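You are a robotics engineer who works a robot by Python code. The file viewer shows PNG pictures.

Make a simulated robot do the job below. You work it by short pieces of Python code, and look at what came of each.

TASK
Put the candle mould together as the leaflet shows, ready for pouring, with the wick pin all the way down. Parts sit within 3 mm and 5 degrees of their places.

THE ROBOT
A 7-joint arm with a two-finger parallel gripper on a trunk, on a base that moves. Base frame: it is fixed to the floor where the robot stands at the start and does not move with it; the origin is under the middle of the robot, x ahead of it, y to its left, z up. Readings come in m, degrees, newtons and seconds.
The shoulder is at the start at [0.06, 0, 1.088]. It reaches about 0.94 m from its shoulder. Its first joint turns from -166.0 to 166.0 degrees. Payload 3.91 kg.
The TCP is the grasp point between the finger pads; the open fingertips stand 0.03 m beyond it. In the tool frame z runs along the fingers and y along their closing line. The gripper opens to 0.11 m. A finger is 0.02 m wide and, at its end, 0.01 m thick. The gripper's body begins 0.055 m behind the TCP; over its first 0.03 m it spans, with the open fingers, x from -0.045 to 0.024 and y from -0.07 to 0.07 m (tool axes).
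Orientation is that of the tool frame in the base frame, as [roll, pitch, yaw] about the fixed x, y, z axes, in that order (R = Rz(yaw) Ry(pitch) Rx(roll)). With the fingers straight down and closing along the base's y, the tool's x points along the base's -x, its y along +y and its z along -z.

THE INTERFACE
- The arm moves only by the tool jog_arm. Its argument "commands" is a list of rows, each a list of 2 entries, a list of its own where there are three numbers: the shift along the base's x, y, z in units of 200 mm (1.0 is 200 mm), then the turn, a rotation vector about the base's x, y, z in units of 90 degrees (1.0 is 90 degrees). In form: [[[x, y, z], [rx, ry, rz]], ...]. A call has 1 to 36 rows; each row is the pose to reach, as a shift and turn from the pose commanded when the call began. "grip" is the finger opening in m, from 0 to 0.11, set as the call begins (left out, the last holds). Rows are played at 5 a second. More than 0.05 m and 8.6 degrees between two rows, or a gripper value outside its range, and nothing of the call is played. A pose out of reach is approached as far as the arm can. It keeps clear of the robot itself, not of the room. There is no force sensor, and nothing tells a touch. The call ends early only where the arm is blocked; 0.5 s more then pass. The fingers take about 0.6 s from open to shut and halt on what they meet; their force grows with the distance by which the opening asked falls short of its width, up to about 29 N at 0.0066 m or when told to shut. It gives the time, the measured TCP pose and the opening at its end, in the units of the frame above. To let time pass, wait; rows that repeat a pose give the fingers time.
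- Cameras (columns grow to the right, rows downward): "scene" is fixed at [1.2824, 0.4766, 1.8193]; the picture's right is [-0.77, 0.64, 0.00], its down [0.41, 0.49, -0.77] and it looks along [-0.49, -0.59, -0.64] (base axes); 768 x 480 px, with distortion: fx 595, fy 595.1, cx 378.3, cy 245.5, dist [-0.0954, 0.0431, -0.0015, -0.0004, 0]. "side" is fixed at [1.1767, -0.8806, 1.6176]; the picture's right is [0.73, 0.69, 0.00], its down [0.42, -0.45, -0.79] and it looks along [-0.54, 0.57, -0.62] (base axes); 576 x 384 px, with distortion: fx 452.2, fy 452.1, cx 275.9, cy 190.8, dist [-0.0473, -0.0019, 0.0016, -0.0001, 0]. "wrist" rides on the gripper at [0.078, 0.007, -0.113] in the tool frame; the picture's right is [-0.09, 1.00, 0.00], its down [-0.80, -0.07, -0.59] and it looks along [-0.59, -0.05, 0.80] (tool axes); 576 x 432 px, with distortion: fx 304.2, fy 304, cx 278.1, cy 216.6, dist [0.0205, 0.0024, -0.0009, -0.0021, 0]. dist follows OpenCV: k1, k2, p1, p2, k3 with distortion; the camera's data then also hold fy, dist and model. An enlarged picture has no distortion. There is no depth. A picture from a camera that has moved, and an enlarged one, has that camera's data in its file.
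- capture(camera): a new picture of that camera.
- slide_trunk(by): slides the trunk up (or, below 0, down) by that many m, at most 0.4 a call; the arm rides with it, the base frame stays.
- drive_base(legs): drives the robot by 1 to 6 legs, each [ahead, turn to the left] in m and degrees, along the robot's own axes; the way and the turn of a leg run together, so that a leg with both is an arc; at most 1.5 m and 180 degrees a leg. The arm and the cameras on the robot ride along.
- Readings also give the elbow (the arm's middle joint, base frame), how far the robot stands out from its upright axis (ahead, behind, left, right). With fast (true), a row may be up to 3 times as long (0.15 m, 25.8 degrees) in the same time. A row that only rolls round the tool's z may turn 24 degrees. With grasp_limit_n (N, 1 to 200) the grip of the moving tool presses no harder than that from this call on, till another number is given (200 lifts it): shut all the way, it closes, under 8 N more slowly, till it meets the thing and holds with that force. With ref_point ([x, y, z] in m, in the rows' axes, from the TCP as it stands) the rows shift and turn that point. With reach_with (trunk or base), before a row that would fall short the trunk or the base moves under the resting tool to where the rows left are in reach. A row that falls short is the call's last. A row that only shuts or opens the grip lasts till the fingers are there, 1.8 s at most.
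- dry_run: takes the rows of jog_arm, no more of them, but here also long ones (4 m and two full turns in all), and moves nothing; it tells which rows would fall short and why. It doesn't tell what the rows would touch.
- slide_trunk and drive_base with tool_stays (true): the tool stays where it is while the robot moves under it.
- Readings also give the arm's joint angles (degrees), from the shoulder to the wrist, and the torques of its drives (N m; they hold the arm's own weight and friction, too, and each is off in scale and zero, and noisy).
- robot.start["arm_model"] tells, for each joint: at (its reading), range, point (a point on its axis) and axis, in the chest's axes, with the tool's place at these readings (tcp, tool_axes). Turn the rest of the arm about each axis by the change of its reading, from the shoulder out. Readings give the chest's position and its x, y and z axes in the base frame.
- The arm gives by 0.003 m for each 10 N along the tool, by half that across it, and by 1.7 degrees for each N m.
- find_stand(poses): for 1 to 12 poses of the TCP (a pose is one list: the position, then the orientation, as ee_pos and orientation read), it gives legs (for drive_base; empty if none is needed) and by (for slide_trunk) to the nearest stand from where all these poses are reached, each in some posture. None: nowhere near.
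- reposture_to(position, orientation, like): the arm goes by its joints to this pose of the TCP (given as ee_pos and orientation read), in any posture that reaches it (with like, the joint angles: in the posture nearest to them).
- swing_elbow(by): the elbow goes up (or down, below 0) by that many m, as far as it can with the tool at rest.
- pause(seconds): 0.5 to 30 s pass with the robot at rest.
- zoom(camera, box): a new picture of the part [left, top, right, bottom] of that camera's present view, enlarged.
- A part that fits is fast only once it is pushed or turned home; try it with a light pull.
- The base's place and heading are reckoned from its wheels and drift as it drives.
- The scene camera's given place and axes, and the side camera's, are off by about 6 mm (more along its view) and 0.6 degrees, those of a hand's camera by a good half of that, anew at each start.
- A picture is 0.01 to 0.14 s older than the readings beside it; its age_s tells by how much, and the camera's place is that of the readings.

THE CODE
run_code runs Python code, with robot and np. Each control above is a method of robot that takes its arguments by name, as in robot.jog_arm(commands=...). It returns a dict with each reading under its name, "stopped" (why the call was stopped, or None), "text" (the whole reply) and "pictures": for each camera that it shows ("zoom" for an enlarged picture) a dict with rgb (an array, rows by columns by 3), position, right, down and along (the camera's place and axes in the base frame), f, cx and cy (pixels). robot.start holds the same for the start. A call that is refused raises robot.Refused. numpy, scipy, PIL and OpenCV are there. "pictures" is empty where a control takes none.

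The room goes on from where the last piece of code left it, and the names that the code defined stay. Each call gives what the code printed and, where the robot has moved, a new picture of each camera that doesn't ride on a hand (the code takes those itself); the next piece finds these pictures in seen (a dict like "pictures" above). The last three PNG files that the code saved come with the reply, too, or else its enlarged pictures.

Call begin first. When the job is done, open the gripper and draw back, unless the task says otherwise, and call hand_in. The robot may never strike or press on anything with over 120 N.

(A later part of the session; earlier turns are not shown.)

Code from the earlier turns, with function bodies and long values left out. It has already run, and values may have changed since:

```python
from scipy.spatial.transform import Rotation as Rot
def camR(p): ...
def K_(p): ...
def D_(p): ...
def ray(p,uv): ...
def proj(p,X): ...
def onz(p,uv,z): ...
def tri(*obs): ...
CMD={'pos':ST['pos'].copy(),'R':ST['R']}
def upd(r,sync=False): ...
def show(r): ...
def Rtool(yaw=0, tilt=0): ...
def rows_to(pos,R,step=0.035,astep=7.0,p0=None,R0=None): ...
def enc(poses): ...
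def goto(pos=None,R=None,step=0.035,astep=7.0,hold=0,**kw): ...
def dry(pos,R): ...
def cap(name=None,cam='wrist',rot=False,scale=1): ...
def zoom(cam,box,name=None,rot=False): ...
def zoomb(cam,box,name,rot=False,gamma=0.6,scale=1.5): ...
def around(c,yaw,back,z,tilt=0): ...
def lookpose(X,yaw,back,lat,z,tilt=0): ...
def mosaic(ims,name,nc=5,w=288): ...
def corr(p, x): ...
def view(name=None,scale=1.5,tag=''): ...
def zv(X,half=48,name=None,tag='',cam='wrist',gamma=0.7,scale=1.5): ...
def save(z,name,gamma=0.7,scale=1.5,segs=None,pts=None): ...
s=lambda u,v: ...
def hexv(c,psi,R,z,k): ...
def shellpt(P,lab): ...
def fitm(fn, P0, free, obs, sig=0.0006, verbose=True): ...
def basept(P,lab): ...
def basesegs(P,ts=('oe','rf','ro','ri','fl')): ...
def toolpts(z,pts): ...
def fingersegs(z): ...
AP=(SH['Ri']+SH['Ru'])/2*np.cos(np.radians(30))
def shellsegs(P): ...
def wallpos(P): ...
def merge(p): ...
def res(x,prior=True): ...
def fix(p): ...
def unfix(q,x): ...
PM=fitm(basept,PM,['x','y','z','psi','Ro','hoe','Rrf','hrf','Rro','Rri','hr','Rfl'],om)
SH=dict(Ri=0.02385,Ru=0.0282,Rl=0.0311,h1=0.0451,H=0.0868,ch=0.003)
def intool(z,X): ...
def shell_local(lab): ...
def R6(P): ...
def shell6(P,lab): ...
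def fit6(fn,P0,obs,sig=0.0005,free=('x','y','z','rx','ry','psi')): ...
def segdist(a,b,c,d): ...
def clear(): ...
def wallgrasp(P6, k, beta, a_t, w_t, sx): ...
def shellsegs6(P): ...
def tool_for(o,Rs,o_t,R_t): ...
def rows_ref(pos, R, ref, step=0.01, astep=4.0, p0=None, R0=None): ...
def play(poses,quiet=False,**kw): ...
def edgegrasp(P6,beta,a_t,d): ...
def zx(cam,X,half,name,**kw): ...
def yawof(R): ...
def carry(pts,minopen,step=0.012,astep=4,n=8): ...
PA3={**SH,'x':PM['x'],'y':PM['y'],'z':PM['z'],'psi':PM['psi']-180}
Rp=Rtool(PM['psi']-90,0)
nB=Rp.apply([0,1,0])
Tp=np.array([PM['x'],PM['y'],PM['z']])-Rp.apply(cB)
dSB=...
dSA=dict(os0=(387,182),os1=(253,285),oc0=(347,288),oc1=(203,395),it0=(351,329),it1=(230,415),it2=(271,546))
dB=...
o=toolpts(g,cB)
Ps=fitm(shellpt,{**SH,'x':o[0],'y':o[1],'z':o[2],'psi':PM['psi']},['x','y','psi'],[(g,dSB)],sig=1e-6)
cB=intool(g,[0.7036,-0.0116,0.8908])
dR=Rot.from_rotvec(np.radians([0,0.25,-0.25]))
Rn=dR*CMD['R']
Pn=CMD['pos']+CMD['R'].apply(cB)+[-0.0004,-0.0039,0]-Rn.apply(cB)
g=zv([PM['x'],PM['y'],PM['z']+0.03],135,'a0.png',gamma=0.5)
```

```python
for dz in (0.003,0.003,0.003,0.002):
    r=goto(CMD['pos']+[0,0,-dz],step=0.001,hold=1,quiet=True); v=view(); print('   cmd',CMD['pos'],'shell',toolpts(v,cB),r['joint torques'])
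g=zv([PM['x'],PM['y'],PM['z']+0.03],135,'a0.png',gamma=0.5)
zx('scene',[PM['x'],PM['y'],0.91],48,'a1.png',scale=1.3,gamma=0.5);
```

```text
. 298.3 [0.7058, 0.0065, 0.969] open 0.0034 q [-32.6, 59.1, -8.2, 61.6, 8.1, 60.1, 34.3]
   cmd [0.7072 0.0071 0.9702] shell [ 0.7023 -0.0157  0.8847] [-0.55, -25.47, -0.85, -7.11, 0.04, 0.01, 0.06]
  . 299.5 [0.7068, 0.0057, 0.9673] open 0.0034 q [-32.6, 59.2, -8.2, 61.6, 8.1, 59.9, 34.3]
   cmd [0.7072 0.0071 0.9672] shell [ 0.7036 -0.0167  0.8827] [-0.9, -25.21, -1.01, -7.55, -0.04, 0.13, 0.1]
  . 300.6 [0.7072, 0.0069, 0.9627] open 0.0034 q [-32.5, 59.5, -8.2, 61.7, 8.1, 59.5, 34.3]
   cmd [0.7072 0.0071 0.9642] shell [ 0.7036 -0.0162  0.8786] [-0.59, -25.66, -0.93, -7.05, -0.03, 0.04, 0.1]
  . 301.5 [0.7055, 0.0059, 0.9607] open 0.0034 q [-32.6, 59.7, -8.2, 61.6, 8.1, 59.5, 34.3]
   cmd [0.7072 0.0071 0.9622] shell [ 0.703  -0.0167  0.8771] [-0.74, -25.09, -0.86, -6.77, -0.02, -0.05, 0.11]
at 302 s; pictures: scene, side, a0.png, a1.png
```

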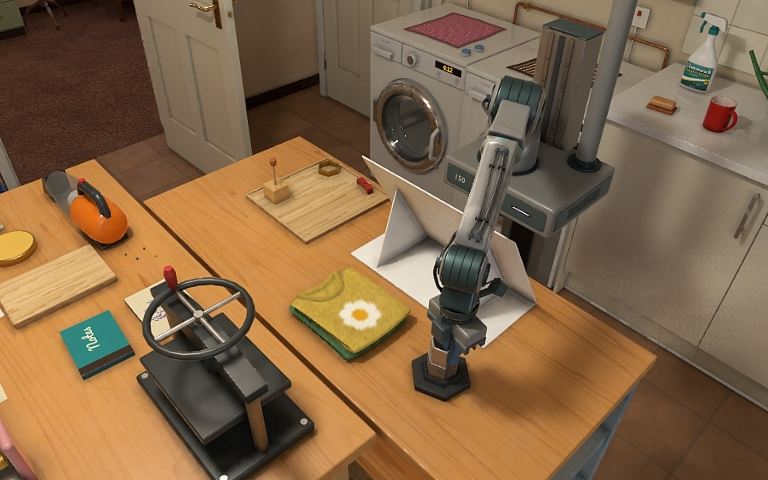

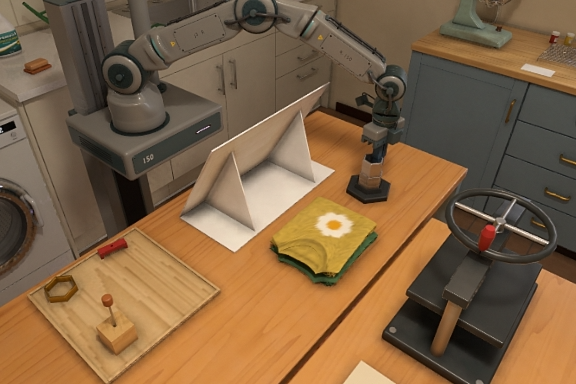

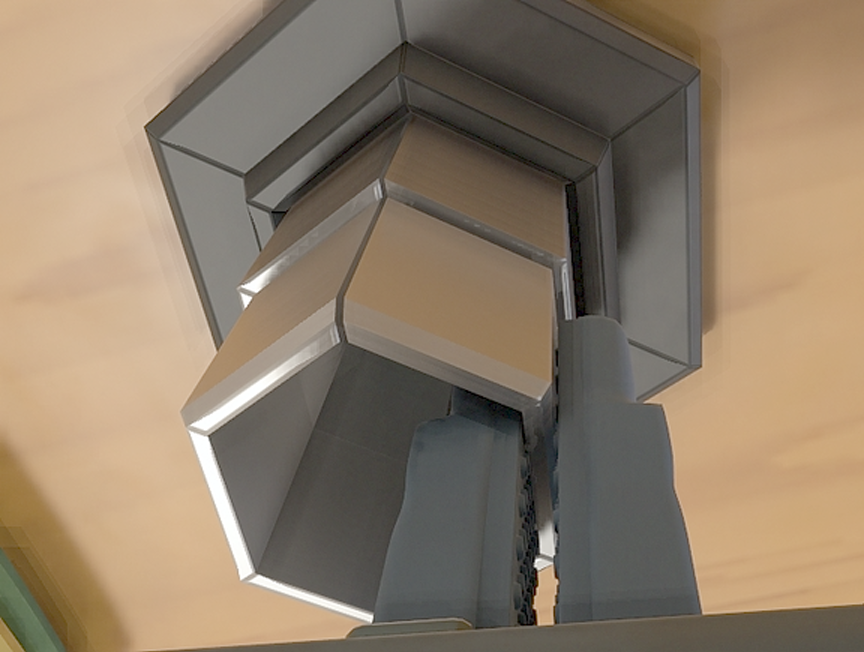

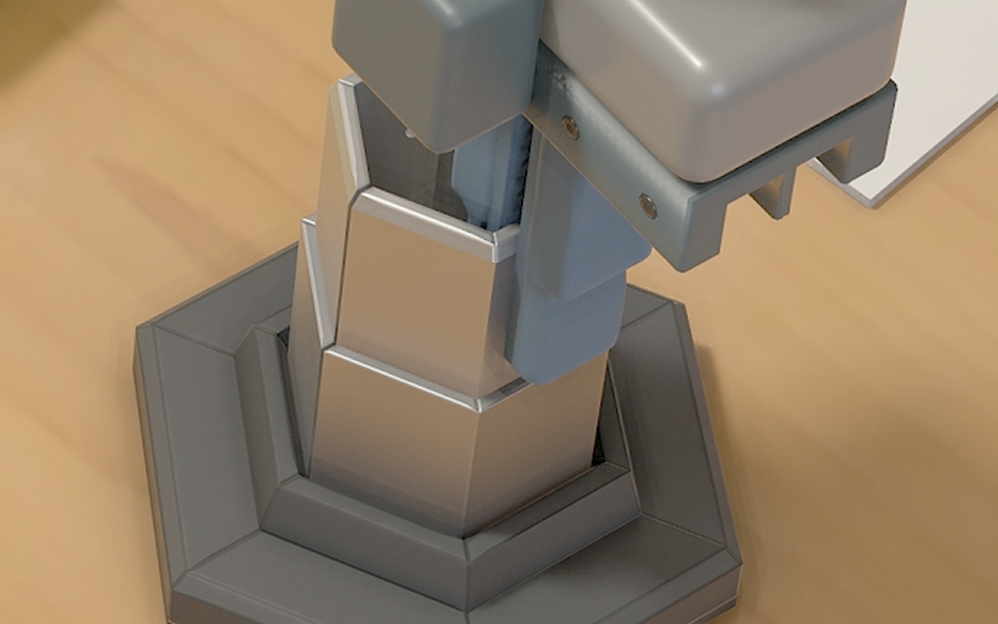

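```python
goto(CMD['pos']+[0,0,-0.0004],grip=0.008,hold=2,quiet=True)
goto(grip=0.015,hold=1,quiet=True)
goto(CMD['pos']+[0,0,0.05],step=0.008,hold=1,quiet=True)
goto([PM['x']-0.01,PM['y'],1.05],grip=0.08,step=0.012,hold=2,quiet=True)
gm=zv([PM['x'],PM['y'],PM['z']+0.035],95,'a0.png',gamma=0.5)
goto([0.70,-0.10,1.10],Rtool(-30,0),step=0.03,quiet=True); clear()
goto([0.68,-0.58,1.10],step=0.03,quiet=True); clear()
goto([0.50,-0.70,1.08],step=0.03,quiet=True,grip=0.10); clear()
RG=np.array([0.422,-0.752,0.88]); R_v=[]
goto(*lookpose(RG,-10,0.01,0,0.99),hold=2,quiet=True); R_v.append(zv(RG,75,'a1.png'))
goto(*lookpose(RG,-100,0.03,0,0.99),hold=2,quiet=True); R_v.append(zv(RG,75,'a2.png'))
```

```text
. 302.5 [0.7071, 0.0069, 0.9621] open 0.0071 q [-32.5, 59.7, -8.2, 61.7, 8.1, 59.3, 34.3]
  . 303.3 [0.7071, 0.007, 0.9619] open 0.0152 q [-32.6, 59.7, -8.2, 61.7, 8.1, 59.4, 34.3]
  . 305.1 [0.7067, 0.0062, 1.0107] open 0.0152 q [-32.6, 55.9, -8.4, 60.6, 7.6, 64.2, 34.5]
  . 306.5 [0.6933, -0.0167, 1.0486] open 0.08 q [-32.9, 49.2, -10.3, 67.5, 8.5, 64.2, 32.4]
  . 307.7 [0.7004, -0.1014, 1.1008] open 0.08 q [-29.5, 41.5, -16.0, 74.1, 11.6, 65.9, 45.4]
  leaflet clearance: forearm 0.221 hand 0.155 cam 0.130
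  . 311.5 [0.6781, -0.5827, 1.099] open 0.08 q [14.7, 39.8, -19.8, 78.5, 14.0, 64.2, -3.9]
  leaflet clearance: forearm 0.238 hand 0.194 cam 0.150
  . 313.5 [0.4994, -0.7017, 1.0799] open 0.1 q [31.6, 30.1, -21.6, 99.4, 13.5, 53.1, -26.2]
  leaflet clearance: forearm 0.314 hand 0.274 cam 0.271
  . 314.9 [0.4126, -0.7509, 0.9894] open 0.1 q [48.0, 35.9, -14.4, 106.1, 13.5, 39.7, -58.0]
  . 317.9 [0.4247, -0.7229, 0.9894] open 0.1 q [27.1, 39.3, -37.4, 109.2, 34.2, 43.0, 18.5]
at 318 s; pictures: scene, side, a0.png, a1.png, a2.png
```

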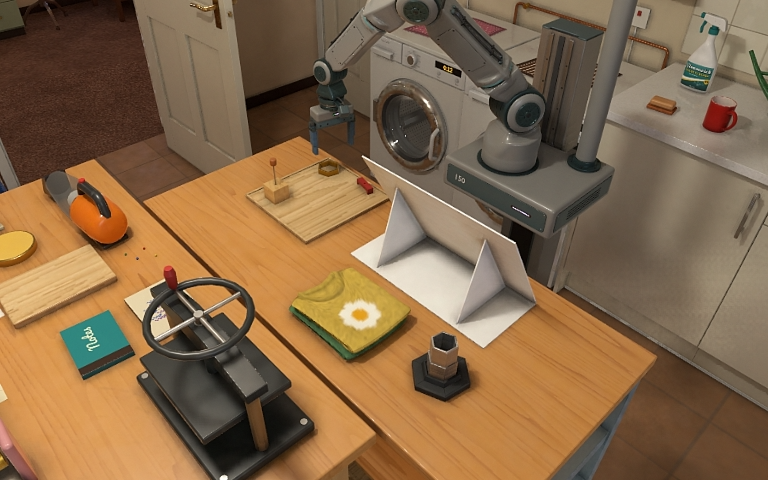

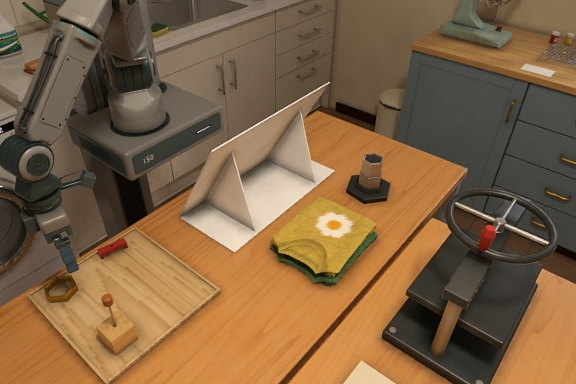

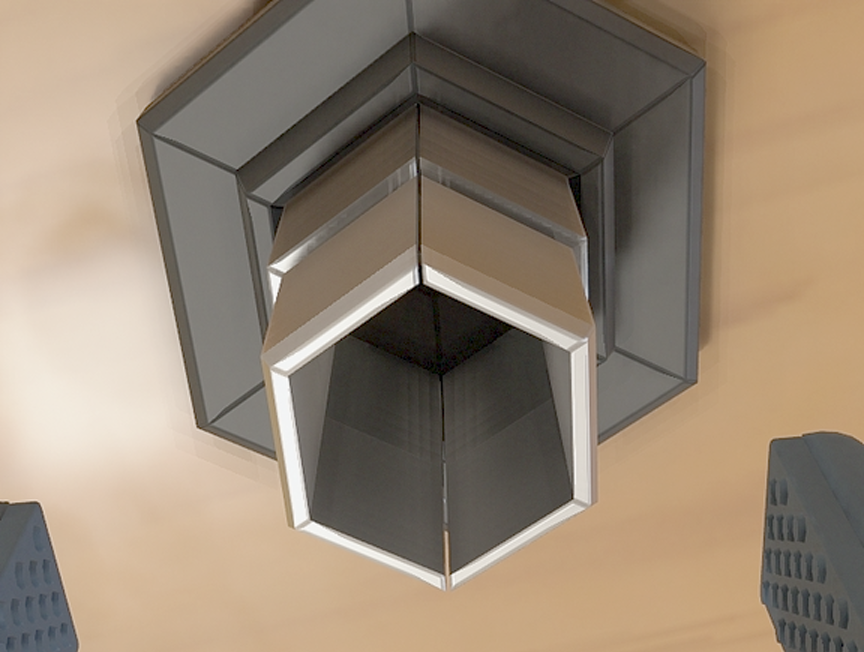

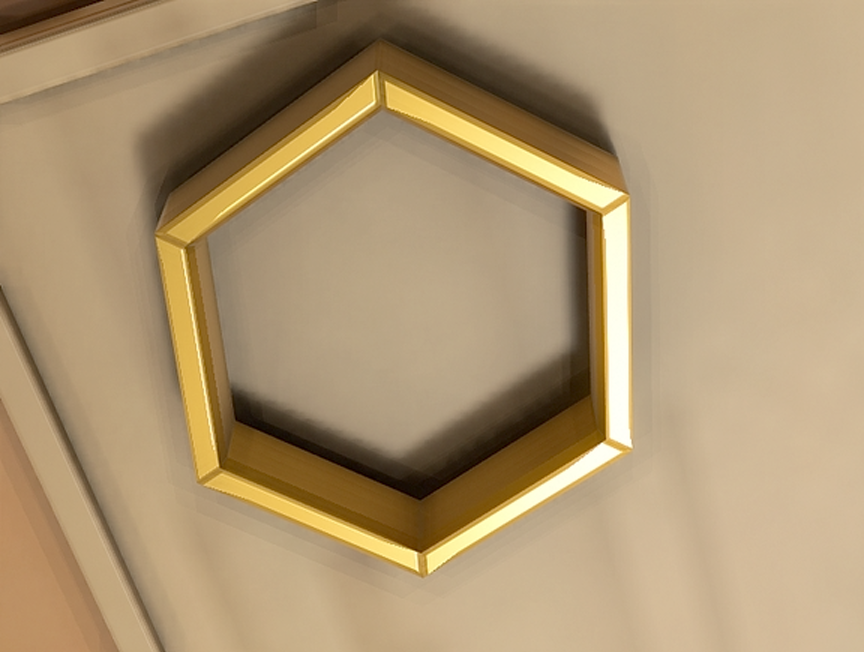

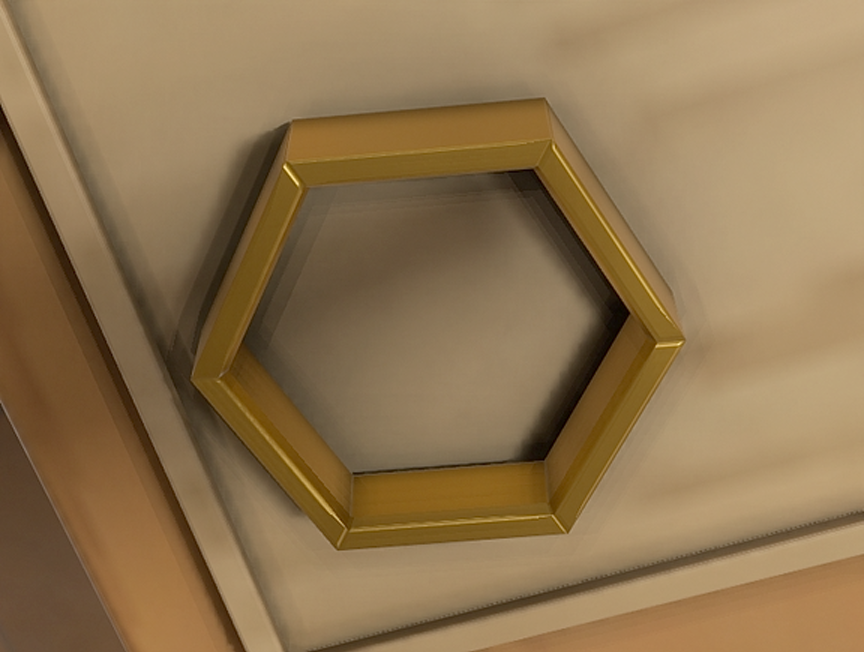

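```python
def ringpt(P,lab):
    t,k=lab[:2],int(lab[2]); R,h={'to':(P['Ro'],P['H']),'ti':(P['Ri'],P['H']),'bo':(P['Ro'],0),'mi':(P['Rm'],P['hm'])}[t]
    return hexv((P['x'],P['y']),P['psi'],R,P['z']+h,k)
orr=[(R_v[0],dict(to0=(424,577),to1=(633,448),to2=(629,194),to3=(380,69),to4=(155,234),to5=(198,484),ti0=(422,552),ti1=(608,437),ti2=(603,213),ti3=(383,108),ti4=(187,248),ti5=(220,467),bo3=(380,39),bo2=(616,154),bo4=(172,192),mi0=(421,500),mi1=(590,397),mi5=(235,420))),
(R_v[1],dict(to0=(685,343),to1=(553,139),to2=(284,163),to3=(191,378),to4=(337,550),to5=(568,533),ti0=(655,345),ti1=(538,168),ti2=(305,187),ti3=(222,376),ti4=(347,528),ti5=(553,514),bo1=(546,97),bo2=(291,120),mi4=(351,474),mi5=(546,461)))]
PR=fitm(ringpt,dict(x=0.422,y=-0.752,z=0.8697,psi=80.,Ro=0.034,Ri=0.03,H=0.016,Rm=0.029,hm=0.002),['x','y','z','psi','Ro','Ri','H','Rm','hm'],orr)
def ringsegs(P,ts=('to','ti','bo')): return [(ringpt(P,t+str(k)),ringpt(P,t+str((k+1)%6))) for t in ts for k in range(6)]
for uv in [(310,650),(864,512)]: print('rim inner',onz(R_v[1],s(*uv),0.876))
for uv in [(35,10),(283,640)]: print('rim inner',onz(R_v[1],s(*uv),0.876))
dB=dict(oe2=(706,61),oe1=(697,382),oe4=(136,121),oe5=(197,428),rf3=(412,32),rf2=(613,134),rf4=(236,170),ro3=(414,64),ro2=(604,160),ro4=(246,195),ri3=(416,93),ri2=(580,176),ri4=(271,206))
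Pb=fitm(basept,PM,['x','y','psi'],[(gm,dB)],sig=1e-6)
Pa=fitm(shellpt,PA3,['x','y','psi'],[(gm,dict(os0=(417,156),os1=(268,267),oc1=(261,353),it0=(419,285),it1=(289,374),it2=(310,520),it3=(444,577),oc2=(288,526)))],sig=1e-6)
Ps=fitm(shellpt,{**PA3,'psi':83.},['x','y','psi'],[(gm,dict(os3=(421,155),os2=(587,236),oc2=(595,323),it3=(424,283),it2=(570,351),it1=(574,498),it0=(449,574),oc1=(597,501)))],sig=1e-6)
```

```text
{'x': 0.4217, 'y': -0.7554, 'z': 0.8686, 'psi': 79.7782, 'Ro': 0.034, 'Ri': 0.03, 'H': 0.0162, 'Rm': 0.0291, 'hm': 0.0022}
rms px 0.85 max 2.4 shifts mm [[0.2, -0.3, 0.1], [-0.2, 0.3, -0.1]]
rim inner [ 0.388  -0.8033  0.876 ]
rim inner [ 0.4764 -0.8006  0.876 ]
rim inner [ 0.3839 -0.6988  0.876 ]
rim inner [ 0.3844 -0.8003  0.876 ]
{'x': 0.7037, 'y': -0.0157, 'z': 0.8767, 'psi': 82.8876, 'Ro': 0.0636, 'hoe': -0.0035, 'Rrf': 0.0426, 'hrf': -0.0007, 'Rro': 0.0391, 'Rri': 0.0341, 'hr': 0.0104, 'Rfl': 0.0316}
rms px 0.43 max 1.2 shifts mm [[0.0, -0.0, -0.0]]
{'Ri': 0.0238, 'Ru': 0.0282, 'Rl': 0.0311, 'h1': 0.0451, 'H': 0.0868, 'ch': 0.003, 'x': 0.7036, 'y': -0.0162, 'z': 0.8767, 'psi': -97.7087}
rms px 0.72 max 1.6 shifts mm [[-0.0, -0.0, 0.0]]
{'Ri': 0.0238, 'Ru': 0.0282, 'Rl': 0.0311, 'h1': 0.0451, 'H': 0.0868, 'ch': 0.003, 'x': 0.7034, 'y': -0.0154, 'z': 0.8767, 'psi': 82.5638}
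rms px 0.73 max 1.9 shifts mm [[-0.0, 0.0, 0.0]]
at 318 s; pictures: none, as the robot has not moved
```

```python
Rr=Rtool(PR['psi']-90,0)
goto([PR['x'],PR['y'],0.98],Rr,grip=0.066,quiet=True)
goto([PR['x'],PR['y'],0.925],step=0.012,hold=2)
g=zv([PR['x'],PR['y'],0.885],125); save(g,'a0.png',segs=ringsegs(PR)+fingersegs(g)); print(intool(g,[PR['x'],PR['y'],PR['z']]))
```

```text
. 320.9 [0.4208, -0.7575, 0.9802] open 0.0661 q [47.9, 37.9, -13.9, 104.2, 13.3, 39.6, -56.8]
t 322.4 pos [0.4209, -0.7567, 0.9238] ori [-180.0, -0.1, 169.9] open 0.0661 stop None 
  q [48.6, 43.9, -12.9, 104.4, 16.2, 33.5, -58.9] tau [-0.64, -19.86, -1.3, -4.5, 0.02, -0.01, 0.03] elbow [0.3318, -0.552, 1.4038] chest [0.0764, -0.3391, 1.1536]
[-0.001   0.0008  0.0553]
at 322 s; pictures: scene, side, a0.png
```

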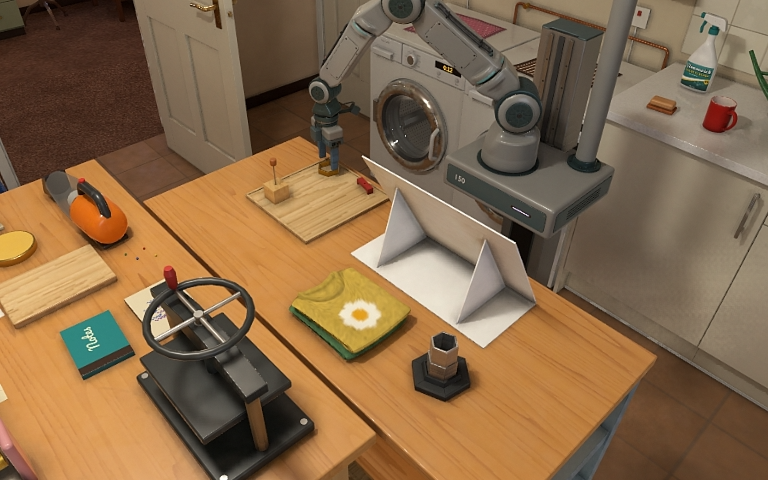

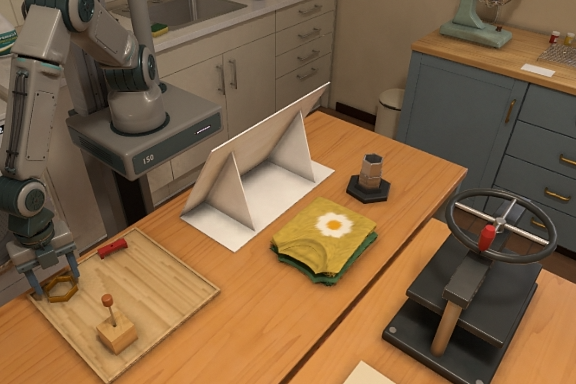

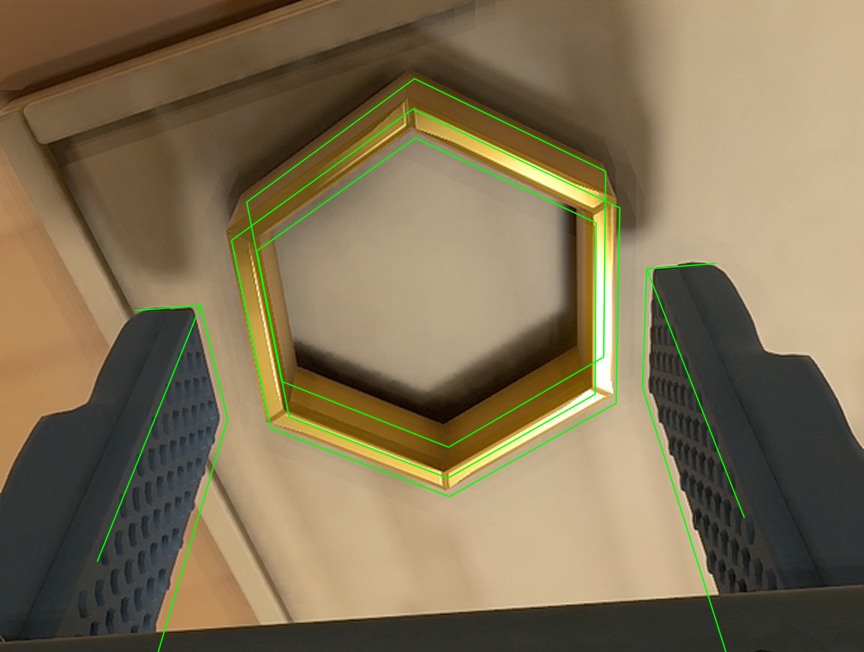

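```python
goto(CMD['pos']+[-0.0002,0.0004,-0.0195],step=0.004,hold=1)
goto(grip=0.0,hold=4,quiet=True)
h0=zoom('wrist',[140,20,420,230])['rgb']
goto(CMD['pos']+[0,0,0.015],step=0.004,hold=1,quiet=True)
h1=zoom('wrist',[140,20,420,230])['rgb']; mosaic([h0,h1],'m.png',2,576)
g=zv(toolpts(view(),[0,0,0.025]),110,'a0.png')
```

```text
t 323.7 pos [0.4203, -0.7562, 0.905] ori [-180.0, -0.1, 169.9] open 0.0661 stop None 
  q [49.3, 46.2, -12.1, 104.1, 16.7, 31.5, -59.4] tau [-0.39, -20.3, -0.97, -4.41, 0.04, -0.01, 0.02] elbow [0.3359, -0.56, 1.3916] chest [0.0766, -0.3393, 1.1536]
  . 325.1 [0.4204, -0.7562, 0.9051] open 0.0584 q [49.3, 46.2, -12.0, 104.1, 16.7, 31.5, -59.4]
  . 326.2 [0.4205, -0.7565, 0.9209] open 0.0584 q [49.0, 44.3, -12.5, 104.4, 16.1, 33.0, -59.0]
at 326 s; pictures: scene, side, m.png, a0.png
```

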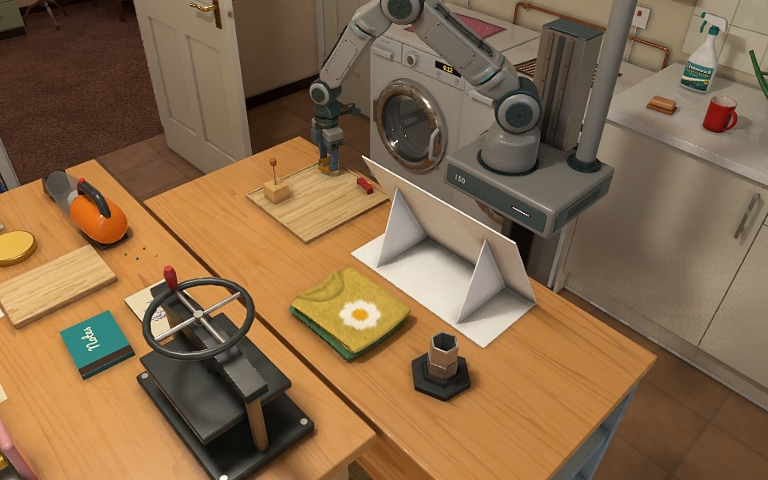

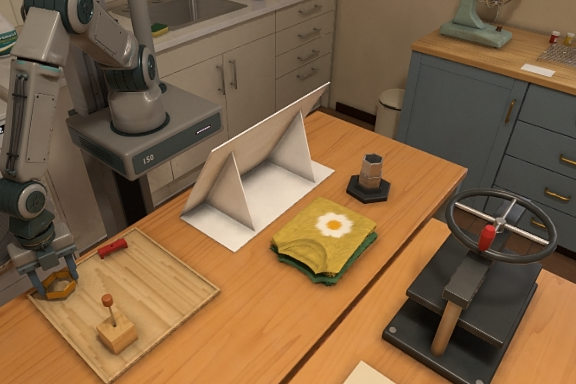

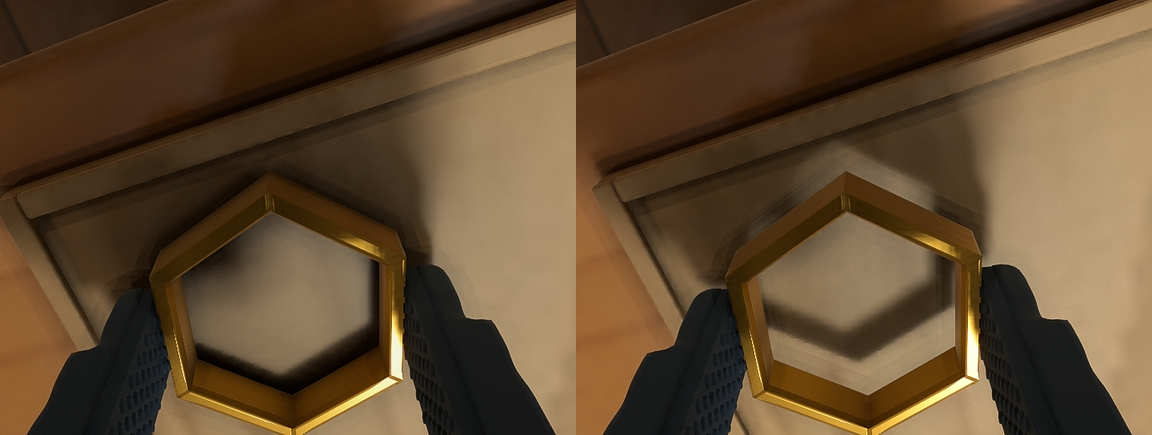

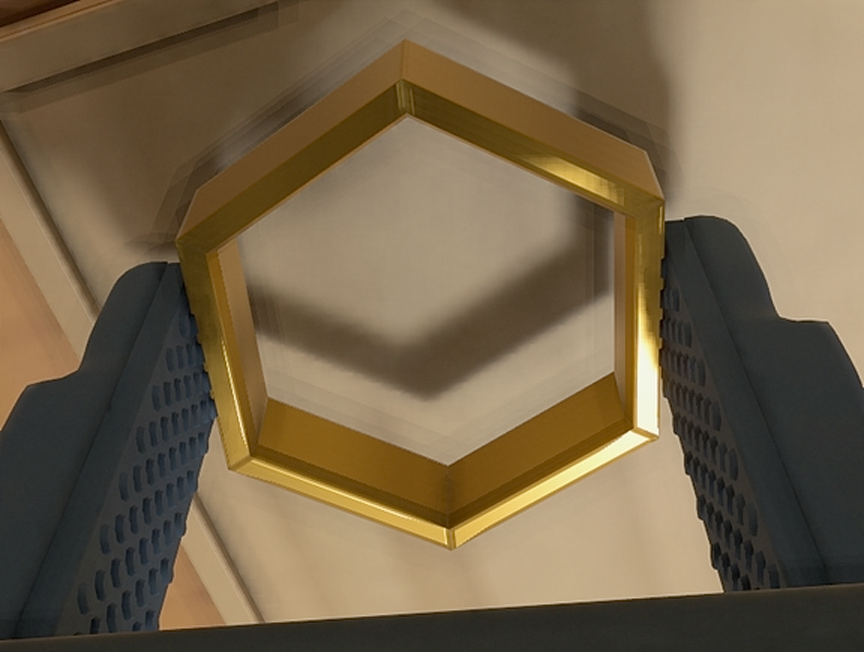

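```python
dRg=dict(to0=(453,549),to1=(659,437),to2=(665,199),to3=(402,79),to4=(176,242),to5=(229,470),bo3=(406,39),bo2=(646,151),bo4=(197,190),ti0=(451,527),ti1=(634,427),ti3=(407,114),ti4=(208,252),ti5=(251,456))
Ph=fitm(ringpt,{**PR,'z':PR['z']+0.015},['x','y','z','psi'],[(g,dRg)],sig=1e-6)
cR=intool(g,[Ph['x'],Ph['y'],Ph['z']]); print(cR,Ph['psi']-90-yawof(g['Rt']))
def ring6(P,lab): return np.array([P['x'],P['y'],P['z']])+R6(P).apply(ringpt({**PR,'x':0,'y':0,'z':0,'psi':0},lab))
P6=fit6(ring6,dict(x=Ph['x'],y=Ph['y'],z=Ph['z'],rx=0.,ry=0.,psi=0.,R0=Rot.from_euler('z',Ph['psi'],degrees=True)),[(g,dRg)],sig=1e-6)
Rq=Rtool(-45,0)
carry([([0.425,-0.75,0.98],None),([0.50,-0.62,1.0],None),([0.70,-0.56,1.02],Rq),([0.705,-0.35,1.02],None),([0.705,-0.15,1.02],None)],0.05,step=0.015,n=10)
Rp=Rtool(82.6-90,0); TC=np.array([0.7036,-0.0160,0.8767]); Tp=TC+[0,0,SH['H']]-Rp.apply(cR); print(Tp)
carry([(Tp+[0,-0.06,0.03],Rp),(Tp+[0,0,0.025],None),(Tp+[0,0,0.007],None)],0.05,step=0.01)
goto(hold=1)
g=zv(TC+[0,0,0.065],125,'a0.png',gamma=0.55); print(g['tcp'])
```

```text
{'x': 0.4212, 'y': -0.7565, 'z': 0.8841, 'psi': 80.0541, 'Ro': 0.034, 'Ri': 0.03, 'H': 0.0162, 'Rm': 0.0291, 'hm': 0.0022}
rms px 0.57 max 1.8 shifts mm [[0.0, 0.0, -0.0]]
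[0.     0.0001 0.0363] 0.19264407603614764
  mean [0. 0.] rms 0.54 max 1.7
pos [ 0.4213 -0.7566  0.8839] axes(cols)
 [[ 0.1736 -0.9848 -0.0046]
 [ 0.9848  0.1735  0.0047]
 [-0.0038 -0.0054  1.    ]]
  . 327.4 [0.4235, -0.7514, 0.9789] open 0.0584 q [46.7, 37.6, -14.5, 104.8, 14.0, 39.4, -56.6]
  leaflet clearance: forearm 0.334 hand 0.323 cam 0.349
  . 329.9 [0.4945, -0.6331, 0.9965] open 0.0584 q [30.3, 31.3, -14.9, 113.0, 12.7, 37.3, -40.6]
  . 330.6 [0.5004, -0.6211, 0.9989] open 0.0584 q [28.6, 30.8, -14.9, 113.5, 12.5, 37.3, -38.8]
  leaflet clearance: forearm 0.218 hand 0.188 cam 0.208
  . 333.0 [0.6426, -0.5764, 1.0148] open 0.0584 q [13.0, 41.7, -21.8, 91.5, 18.3, 50.5, -4.1]
  . 334.3 [0.699, -0.5603, 1.0195] open 0.0584 q [10.0, 47.6, -23.5, 79.4, 20.4, 57.3, 9.7]
  leaflet clearance: forearm 0.178 hand 0.191 cam 0.114
  . 336.8 [0.7026, -0.4214, 1.0193] open 0.0584 q [-4.3, 43.1, -23.1, 88.3, 19.5, 52.8, 22.3]
  . 338.2 [0.7046, -0.3505, 1.0178] open 0.0584 q [-12.5, 42.7, -24.5, 89.4, 20.6, 52.6, 28.5]
  leaflet clearance: forearm 0.161 hand 0.147 cam 0.100
  . 340.7 [0.7043, -0.2086, 1.0181] open 0.0584 q [-25.4, 44.4, -23.5, 85.8, 20.1, 54.2, 43.5]
  . 342.0 [0.7041, -0.151, 1.019] open 0.0584 q [-29.9, 46.4, -23.0, 81.7, 19.9, 56.1, 49.5]
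  leaflet clearance: forearm 0.163 hand 0.157 cam 0.110
[ 0.7036 -0.0161  0.9998]
  . 344.1 [0.7028, -0.0913, 1.0273] open 0.0584 q [-30.2, 47.4, -15.9, 76.0, 13.6, 58.5, 29.7]
  . 345.0 [0.7029, -0.0767, 1.0297] open 0.0584 q [-30.2, 48.0, -14.1, 74.1, 12.0, 59.4, 24.5]
  leaflet clearance: forearm 0.168 hand 0.159 cam 0.086
  . 346.7 [0.7028, -0.0155, 1.0248] open 0.0584 q [-34.0, 52.6, -13.6, 65.5, 11.9, 63.2, 30.2]
  leaflet clearance: forearm 0.159 hand 0.162 cam 0.089
  . 347.6 [0.7027, -0.0169, 1.0065] open 0.0584 q [-33.9, 53.9, -13.3, 66.3, 12.1, 61.2, 30.0]
  leaflet clearance: forearm 0.147 hand 0.162 cam 0.087
t 348.0 pos [0.7026, -0.017, 1.0069] ori [-179.8, -0.1, 172.5] open 0.0584 stop None 
  q [-33.9, 53.9, -13.3, 66.3, 12.1, 61.2, 30.0] tau [-0.4, -24.89, -1.56, -7.13, -0.01, 0.07, 0.08] elbow [0.4053, -0.1505, 1.3491] chest [0.0773, -0.3385, 1.1537]
[ 0.7032 -0.017   1.0065]
at 348 s; pictures: scene, side, a0.png
```

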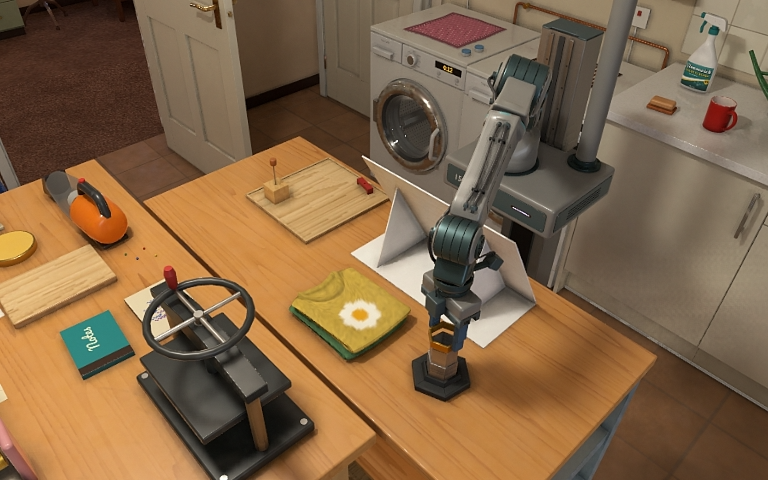

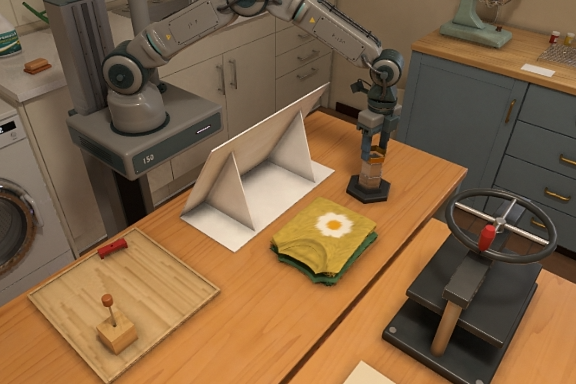

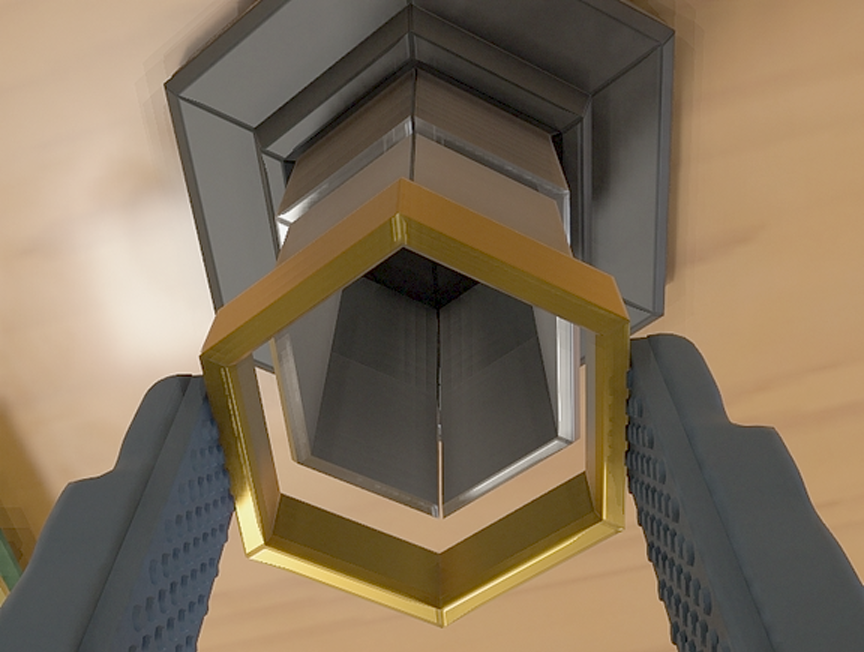

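```python
dRg=dict(to0=(442,629),to1=(624,529),to2=(629,319),to3=(399,213),to4=(200,355),to5=(245,558),bo3=(402,178),bo2=(613,277),bo4=(218,310))
o=toolpts(g,cR); print('nominal',o)
Ph=fitm(ringpt,{**PR,'x':o[0],'y':o[1],'z':o[2],'psi':82.6},['x','y','psi'],[(g,dRg)],sig=1e-6)
Pb=fitm(basept,PM,['x','y','z','psi'],[(g,dict(oe2=(675,32),oe1=(664,314),oe4=(164,84),rf2=(592,94),rf4=(253,129),ro3=(411,33),ro2=(584,118),ro4=(263,150),ri3=(413,58)))],sig=1e-6)
Pa=fitm(shellpt,PA3,['x','y','z','psi'],[(g,dict(os0=(411,118),os1=(277,217),it2=(311,454),it3=(438,503),oc2=(293,460)))],sig=1e-6)
Ps=fitm(shellpt,{**PA3,'psi':83.},['x','y','z','psi'],[(g,dict(os3=(415,118),os2=(569,190),it1=(559,436),it0=(442,501),oc1=(579,438)))],sig=1e-6)
def tubept(P,lab):
    Q={**SH,**P}; sgn=1 if lab[0]=='B' else -1; n=np.array([np.cos(np.radians(P['psi'])),np.sin(np.radians(P['psi'])),0])
    if sgn<0: Q['psi']=P['psi']-180
    return shellpt(Q,lab[1:])+sgn*n*P['gap']/2
dT=dict(Aos0=(411,118),Aos1=(277,217),Ait2=(311,454),Ait3=(438,503),Aoc2=(293,460),Bos3=(415,118),Bos2=(569,190),Bit1=(559,436),Bit0=(442,501),Boc1=(579,438))
PT=fitm(tubept,dict(x=0.7036,y=-0.016,z=0.8767,psi=82.6,gap=0.0007),['x','y','z','psi'],[(g,dT)],sig=1e-6)
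```

```text
nominal [ 0.7031 -0.0169  0.9701]
{'x': 0.7032, 'y': -0.017, 'z': 0.9701, 'psi': 82.5557, 'Ro': 0.034, 'Ri': 0.03, 'H': 0.0162, 'Rm': 0.0291, 'hm': 0.0022}
rms px 0.55 max 1.2 shifts mm [[0.0, 0.0, -0.0]]
{'x': 0.7036, 'y': -0.0164, 'z': 0.8771, 'psi': 82.927, 'Ro': 0.0636, 'hoe': -0.0035, 'Rrf': 0.0426, 'hrf': -0.0007, 'Rro': 0.0391, 'Rri': 0.0341, 'hr': 0.0104, 'Rfl': 0.0316}
rms px 0.58 max 1.1 shifts mm [[0.0, 0.0, -0.0]]
{'Ri': 0.0238, 'Ru': 0.0282, 'Rl': 0.0311, 'h1': 0.0451, 'H': 0.0868, 'ch': 0.003, 'x': 0.7037, 'y': -0.0169, 'z': 0.8769, 'psi': -97.4535}
rms px 0.52 max 1.4 shifts mm [[-0.0, -0.0, 0.0]]
{'Ri': 0.0238, 'Ru': 0.0282, 'Rl': 0.0311, 'h1': 0.0451, 'H': 0.0868, 'ch': 0.003, 'x': 0.7038, 'y': -0.0161, 'z': 0.877, 'psi': 82.6306}
rms px 0.77 max 2.0 shifts mm [[-0.0, 0.0, -0.0]]
{'x': 0.7037, 'y': -0.0165, 'z': 0.8771, 'psi': 82.577, 'gap': 0.0007}
rms px 0.7 max 2.0 shifts mm [[-0.0, 0.0, -0.0]]
at 348 s; pictures: none, as the robot has not moved
```

```python
goto(CMD['pos']+[0.0005,0.0005,-0.003],step=0.001,hold=1,quiet=True)
ims=[]
for dz in (0.004,0.003,0.003,0.004):
    r=goto(CMD['pos']+[0,0,-dz],step=0.001,hold=1,quiet=True); v=view(); print('   cmd',CMD['pos'],'ring',toolpts(v,cR),r['joint torques'])
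    ims.append(zoom('wrist',[160,50,400,230])['rgb'])
    if r['joint torques'][1]>-22.5: break
mosaic(ims,'m.png',2,576)
zx('side',TC+[0,0,0.06],48,'a2.png',scale=1.5,gamma=0.6);
```

```text
. 349.1 [0.7032, -0.0161, 1.002] open 0.0584 q [-33.9, 54.2, -13.2, 66.3, 12.2, 61.0, 30.0]
  . 350.4 [0.7042, -0.0161, 0.999] open 0.0584 q [-33.9, 54.5, -13.2, 66.2, 12.2, 60.7, 30.1]
   cmd [ 0.7041 -0.0156  0.9998] ring [ 0.704  -0.0162  0.963 ] [-0.62, -24.48, -1.37, -7.26, 0.01, 0.02, 0.1]
  . 351.5 [0.7043, -0.0142, 0.996] open 0.0584 q [-33.8, 54.8, -13.1, 66.1, 12.2, 60.5, 30.1]
   cmd [ 0.7041 -0.0156  0.9968] ring [ 0.7038 -0.0149  0.9595] [-0.5, -24.62, -1.24, -7.14, 0.04, -0.03, 0.06]
  . 352.7 [0.7032, -0.0157, 0.9922] open 0.0584 q [-33.8, 55.1, -13.1, 66.3, 12.2, 60.0, 30.0]
   cmd [ 0.7041 -0.0156  0.9938] ring [ 0.7033 -0.0153  0.956 ] [-0.76, -24.86, -1.35, -7.53, 0.03, 0.05, 0.1]
  . 353.9 [0.7043, -0.0165, 0.9896] open 0.0584 q [-33.7, 55.3, -13.0, 66.3, 12.3, 59.7, 30.0]
   cmd [ 0.7041 -0.0156  0.9898] ring [ 0.7037 -0.0165  0.953 ] [-1.03, -24.39, -1.65, -7.03, -0.02, -0.01, 0.08]
at 354 s; pictures: scene, side, m.png, a2.png
```

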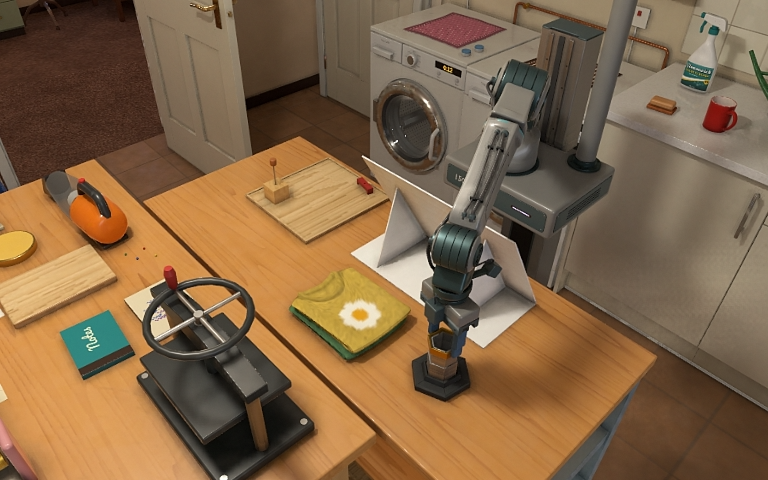

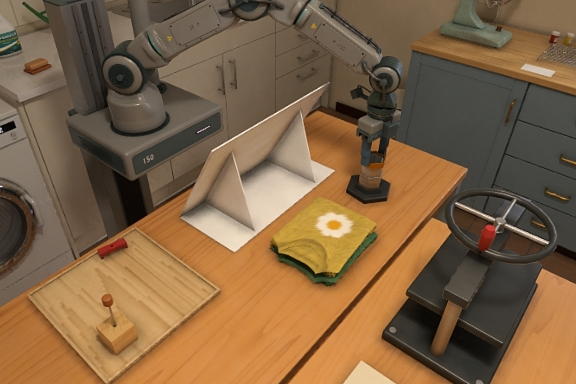

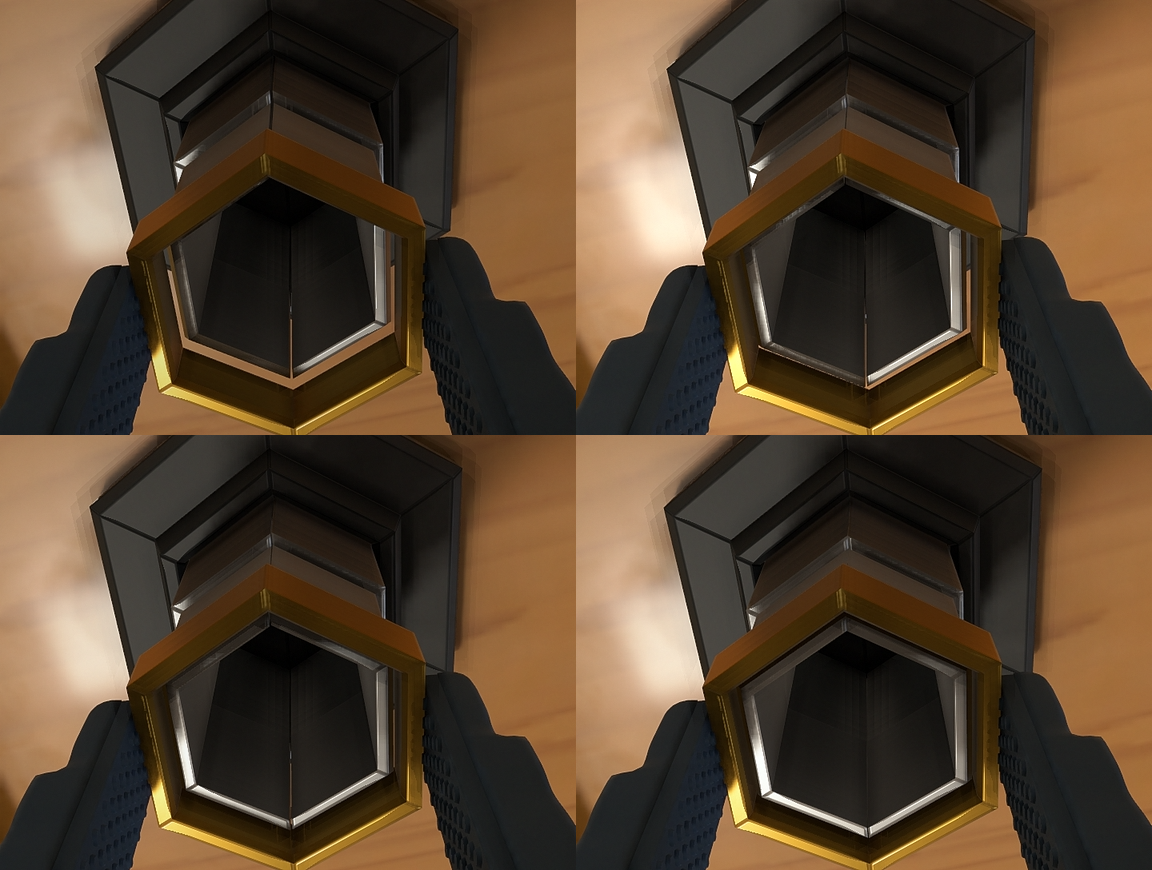

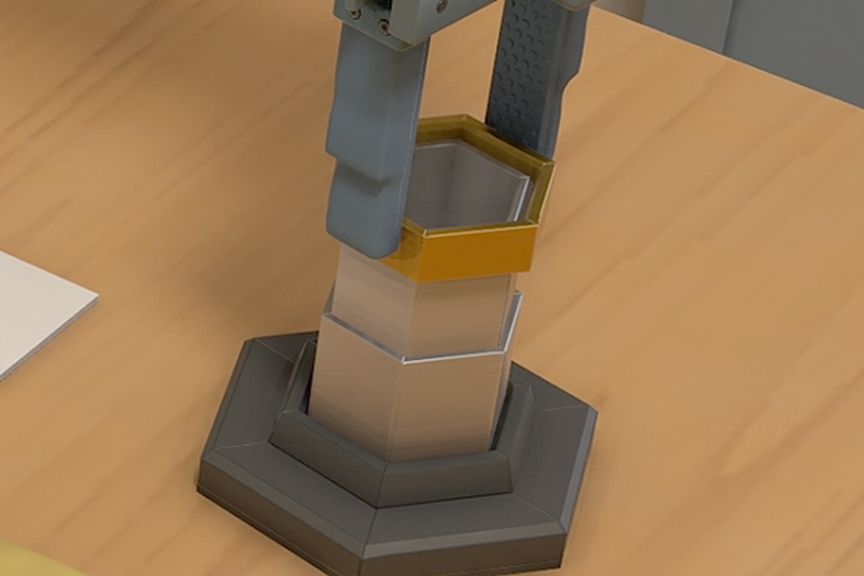

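```python
def tau_mean(n=4):
    T=[]
    for i in range(n):
        r=robot.pause(seconds=0.5); upd(r); T.append(r['joint torques'])
    return np.mean(T,0)
for dz in (0.007,0.007,0.007,0.006,0.002,0.0015,0.001,0.001):
    r=goto(CMD['pos']+[0,0,-dz],step=0.0015,hold=1,quiet=True); v=view(); t=tau_mean(2); print('   cmd',CMD['pos'],'ring',toolpts(v,cR),t)
    if t[1]>-23.6: break
g=zv(TC+[0,0,0.05],135,'a0.png',gamma=0.55)
zx('side',TC+[0,0,0.05],48,'a2.png',scale=1.5,gamma=0.6);
```

```text
. 355.2 [0.7029, -0.0171, 0.9825] open 0.0584 q [-33.7, 55.9, -12.9, 66.5, 12.3, 59.0, 29.9]
   cmd [ 0.7041 -0.0156  0.9828] ring [ 0.7032 -0.0168  0.9457] [ -0.715 -25.075  -1.425  -7.165   0.005   0.05    0.09 ]
  . 357.5 [0.7048, -0.0168, 0.9758] open 0.0584 q [-33.6, 56.4, -12.8, 66.7, 12.4, 58.3, 29.9]
   cmd [ 0.7041 -0.0156  0.9758] ring [ 0.7041 -0.0159  0.9395] [ -0.745 -24.99   -1.45   -6.87    0.      0.045   0.08 ]
  . 360.0 [0.704, -0.0164, 0.9683] open 0.0584 q [-33.6, 56.9, -12.7, 66.9, 12.5, 57.5, 29.8]
   cmd [ 0.7041 -0.0156  0.9688] ring [ 0.7033 -0.0165  0.9315] [ -0.62  -25.075  -1.445  -7.01    0.      0.085   0.075]
  . 362.3 [0.7026, -0.0159, 0.9622] open 0.0584 q [-33.6, 57.4, -12.6, 66.8, 12.5, 57.1, 29.8]
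   cmd [ 0.7041 -0.0156  0.9628] ring [ 0.7033 -0.0159  0.9262] [ -0.59  -25.185  -1.56   -6.875  -0.005   0.075   0.095]
  . 364.0 [0.7038, -0.0174, 0.9599] open 0.0584 q [-33.5, 57.5, -12.5, 67.0, 12.5, 56.8, 29.8]
   cmd [ 0.7041 -0.0156  0.9608] ring [ 0.7038 -0.0169  0.9236] [ -0.58  -25.005  -1.36   -6.85    0.      0.075   0.085]
  . 365.5 [0.7036, -0.0159, 0.9584] open 0.0584 q [-33.5, 57.7, -12.5, 67.0, 12.6, 56.7, 29.7]
   cmd [ 0.7041 -0.0156  0.9593] ring [ 0.704  -0.0158  0.9231] [ -0.435 -24.545  -1.35   -6.51   -0.08    0.095   0.07 ]
  . 367.0 [0.7036, -0.0159, 0.9583] open 0.0584 q [-33.5, 57.7, -12.5, 66.9, 12.6, 56.7, 29.7]
   cmd [ 0.7041 -0.0156  0.9583] ring [ 0.704  -0.0159  0.923 ] [ -0.79  -22.83   -1.255  -5.905  -0.045   0.035   0.085]
at 368 s; pictures: scene, side, a0.png, a2.png
```

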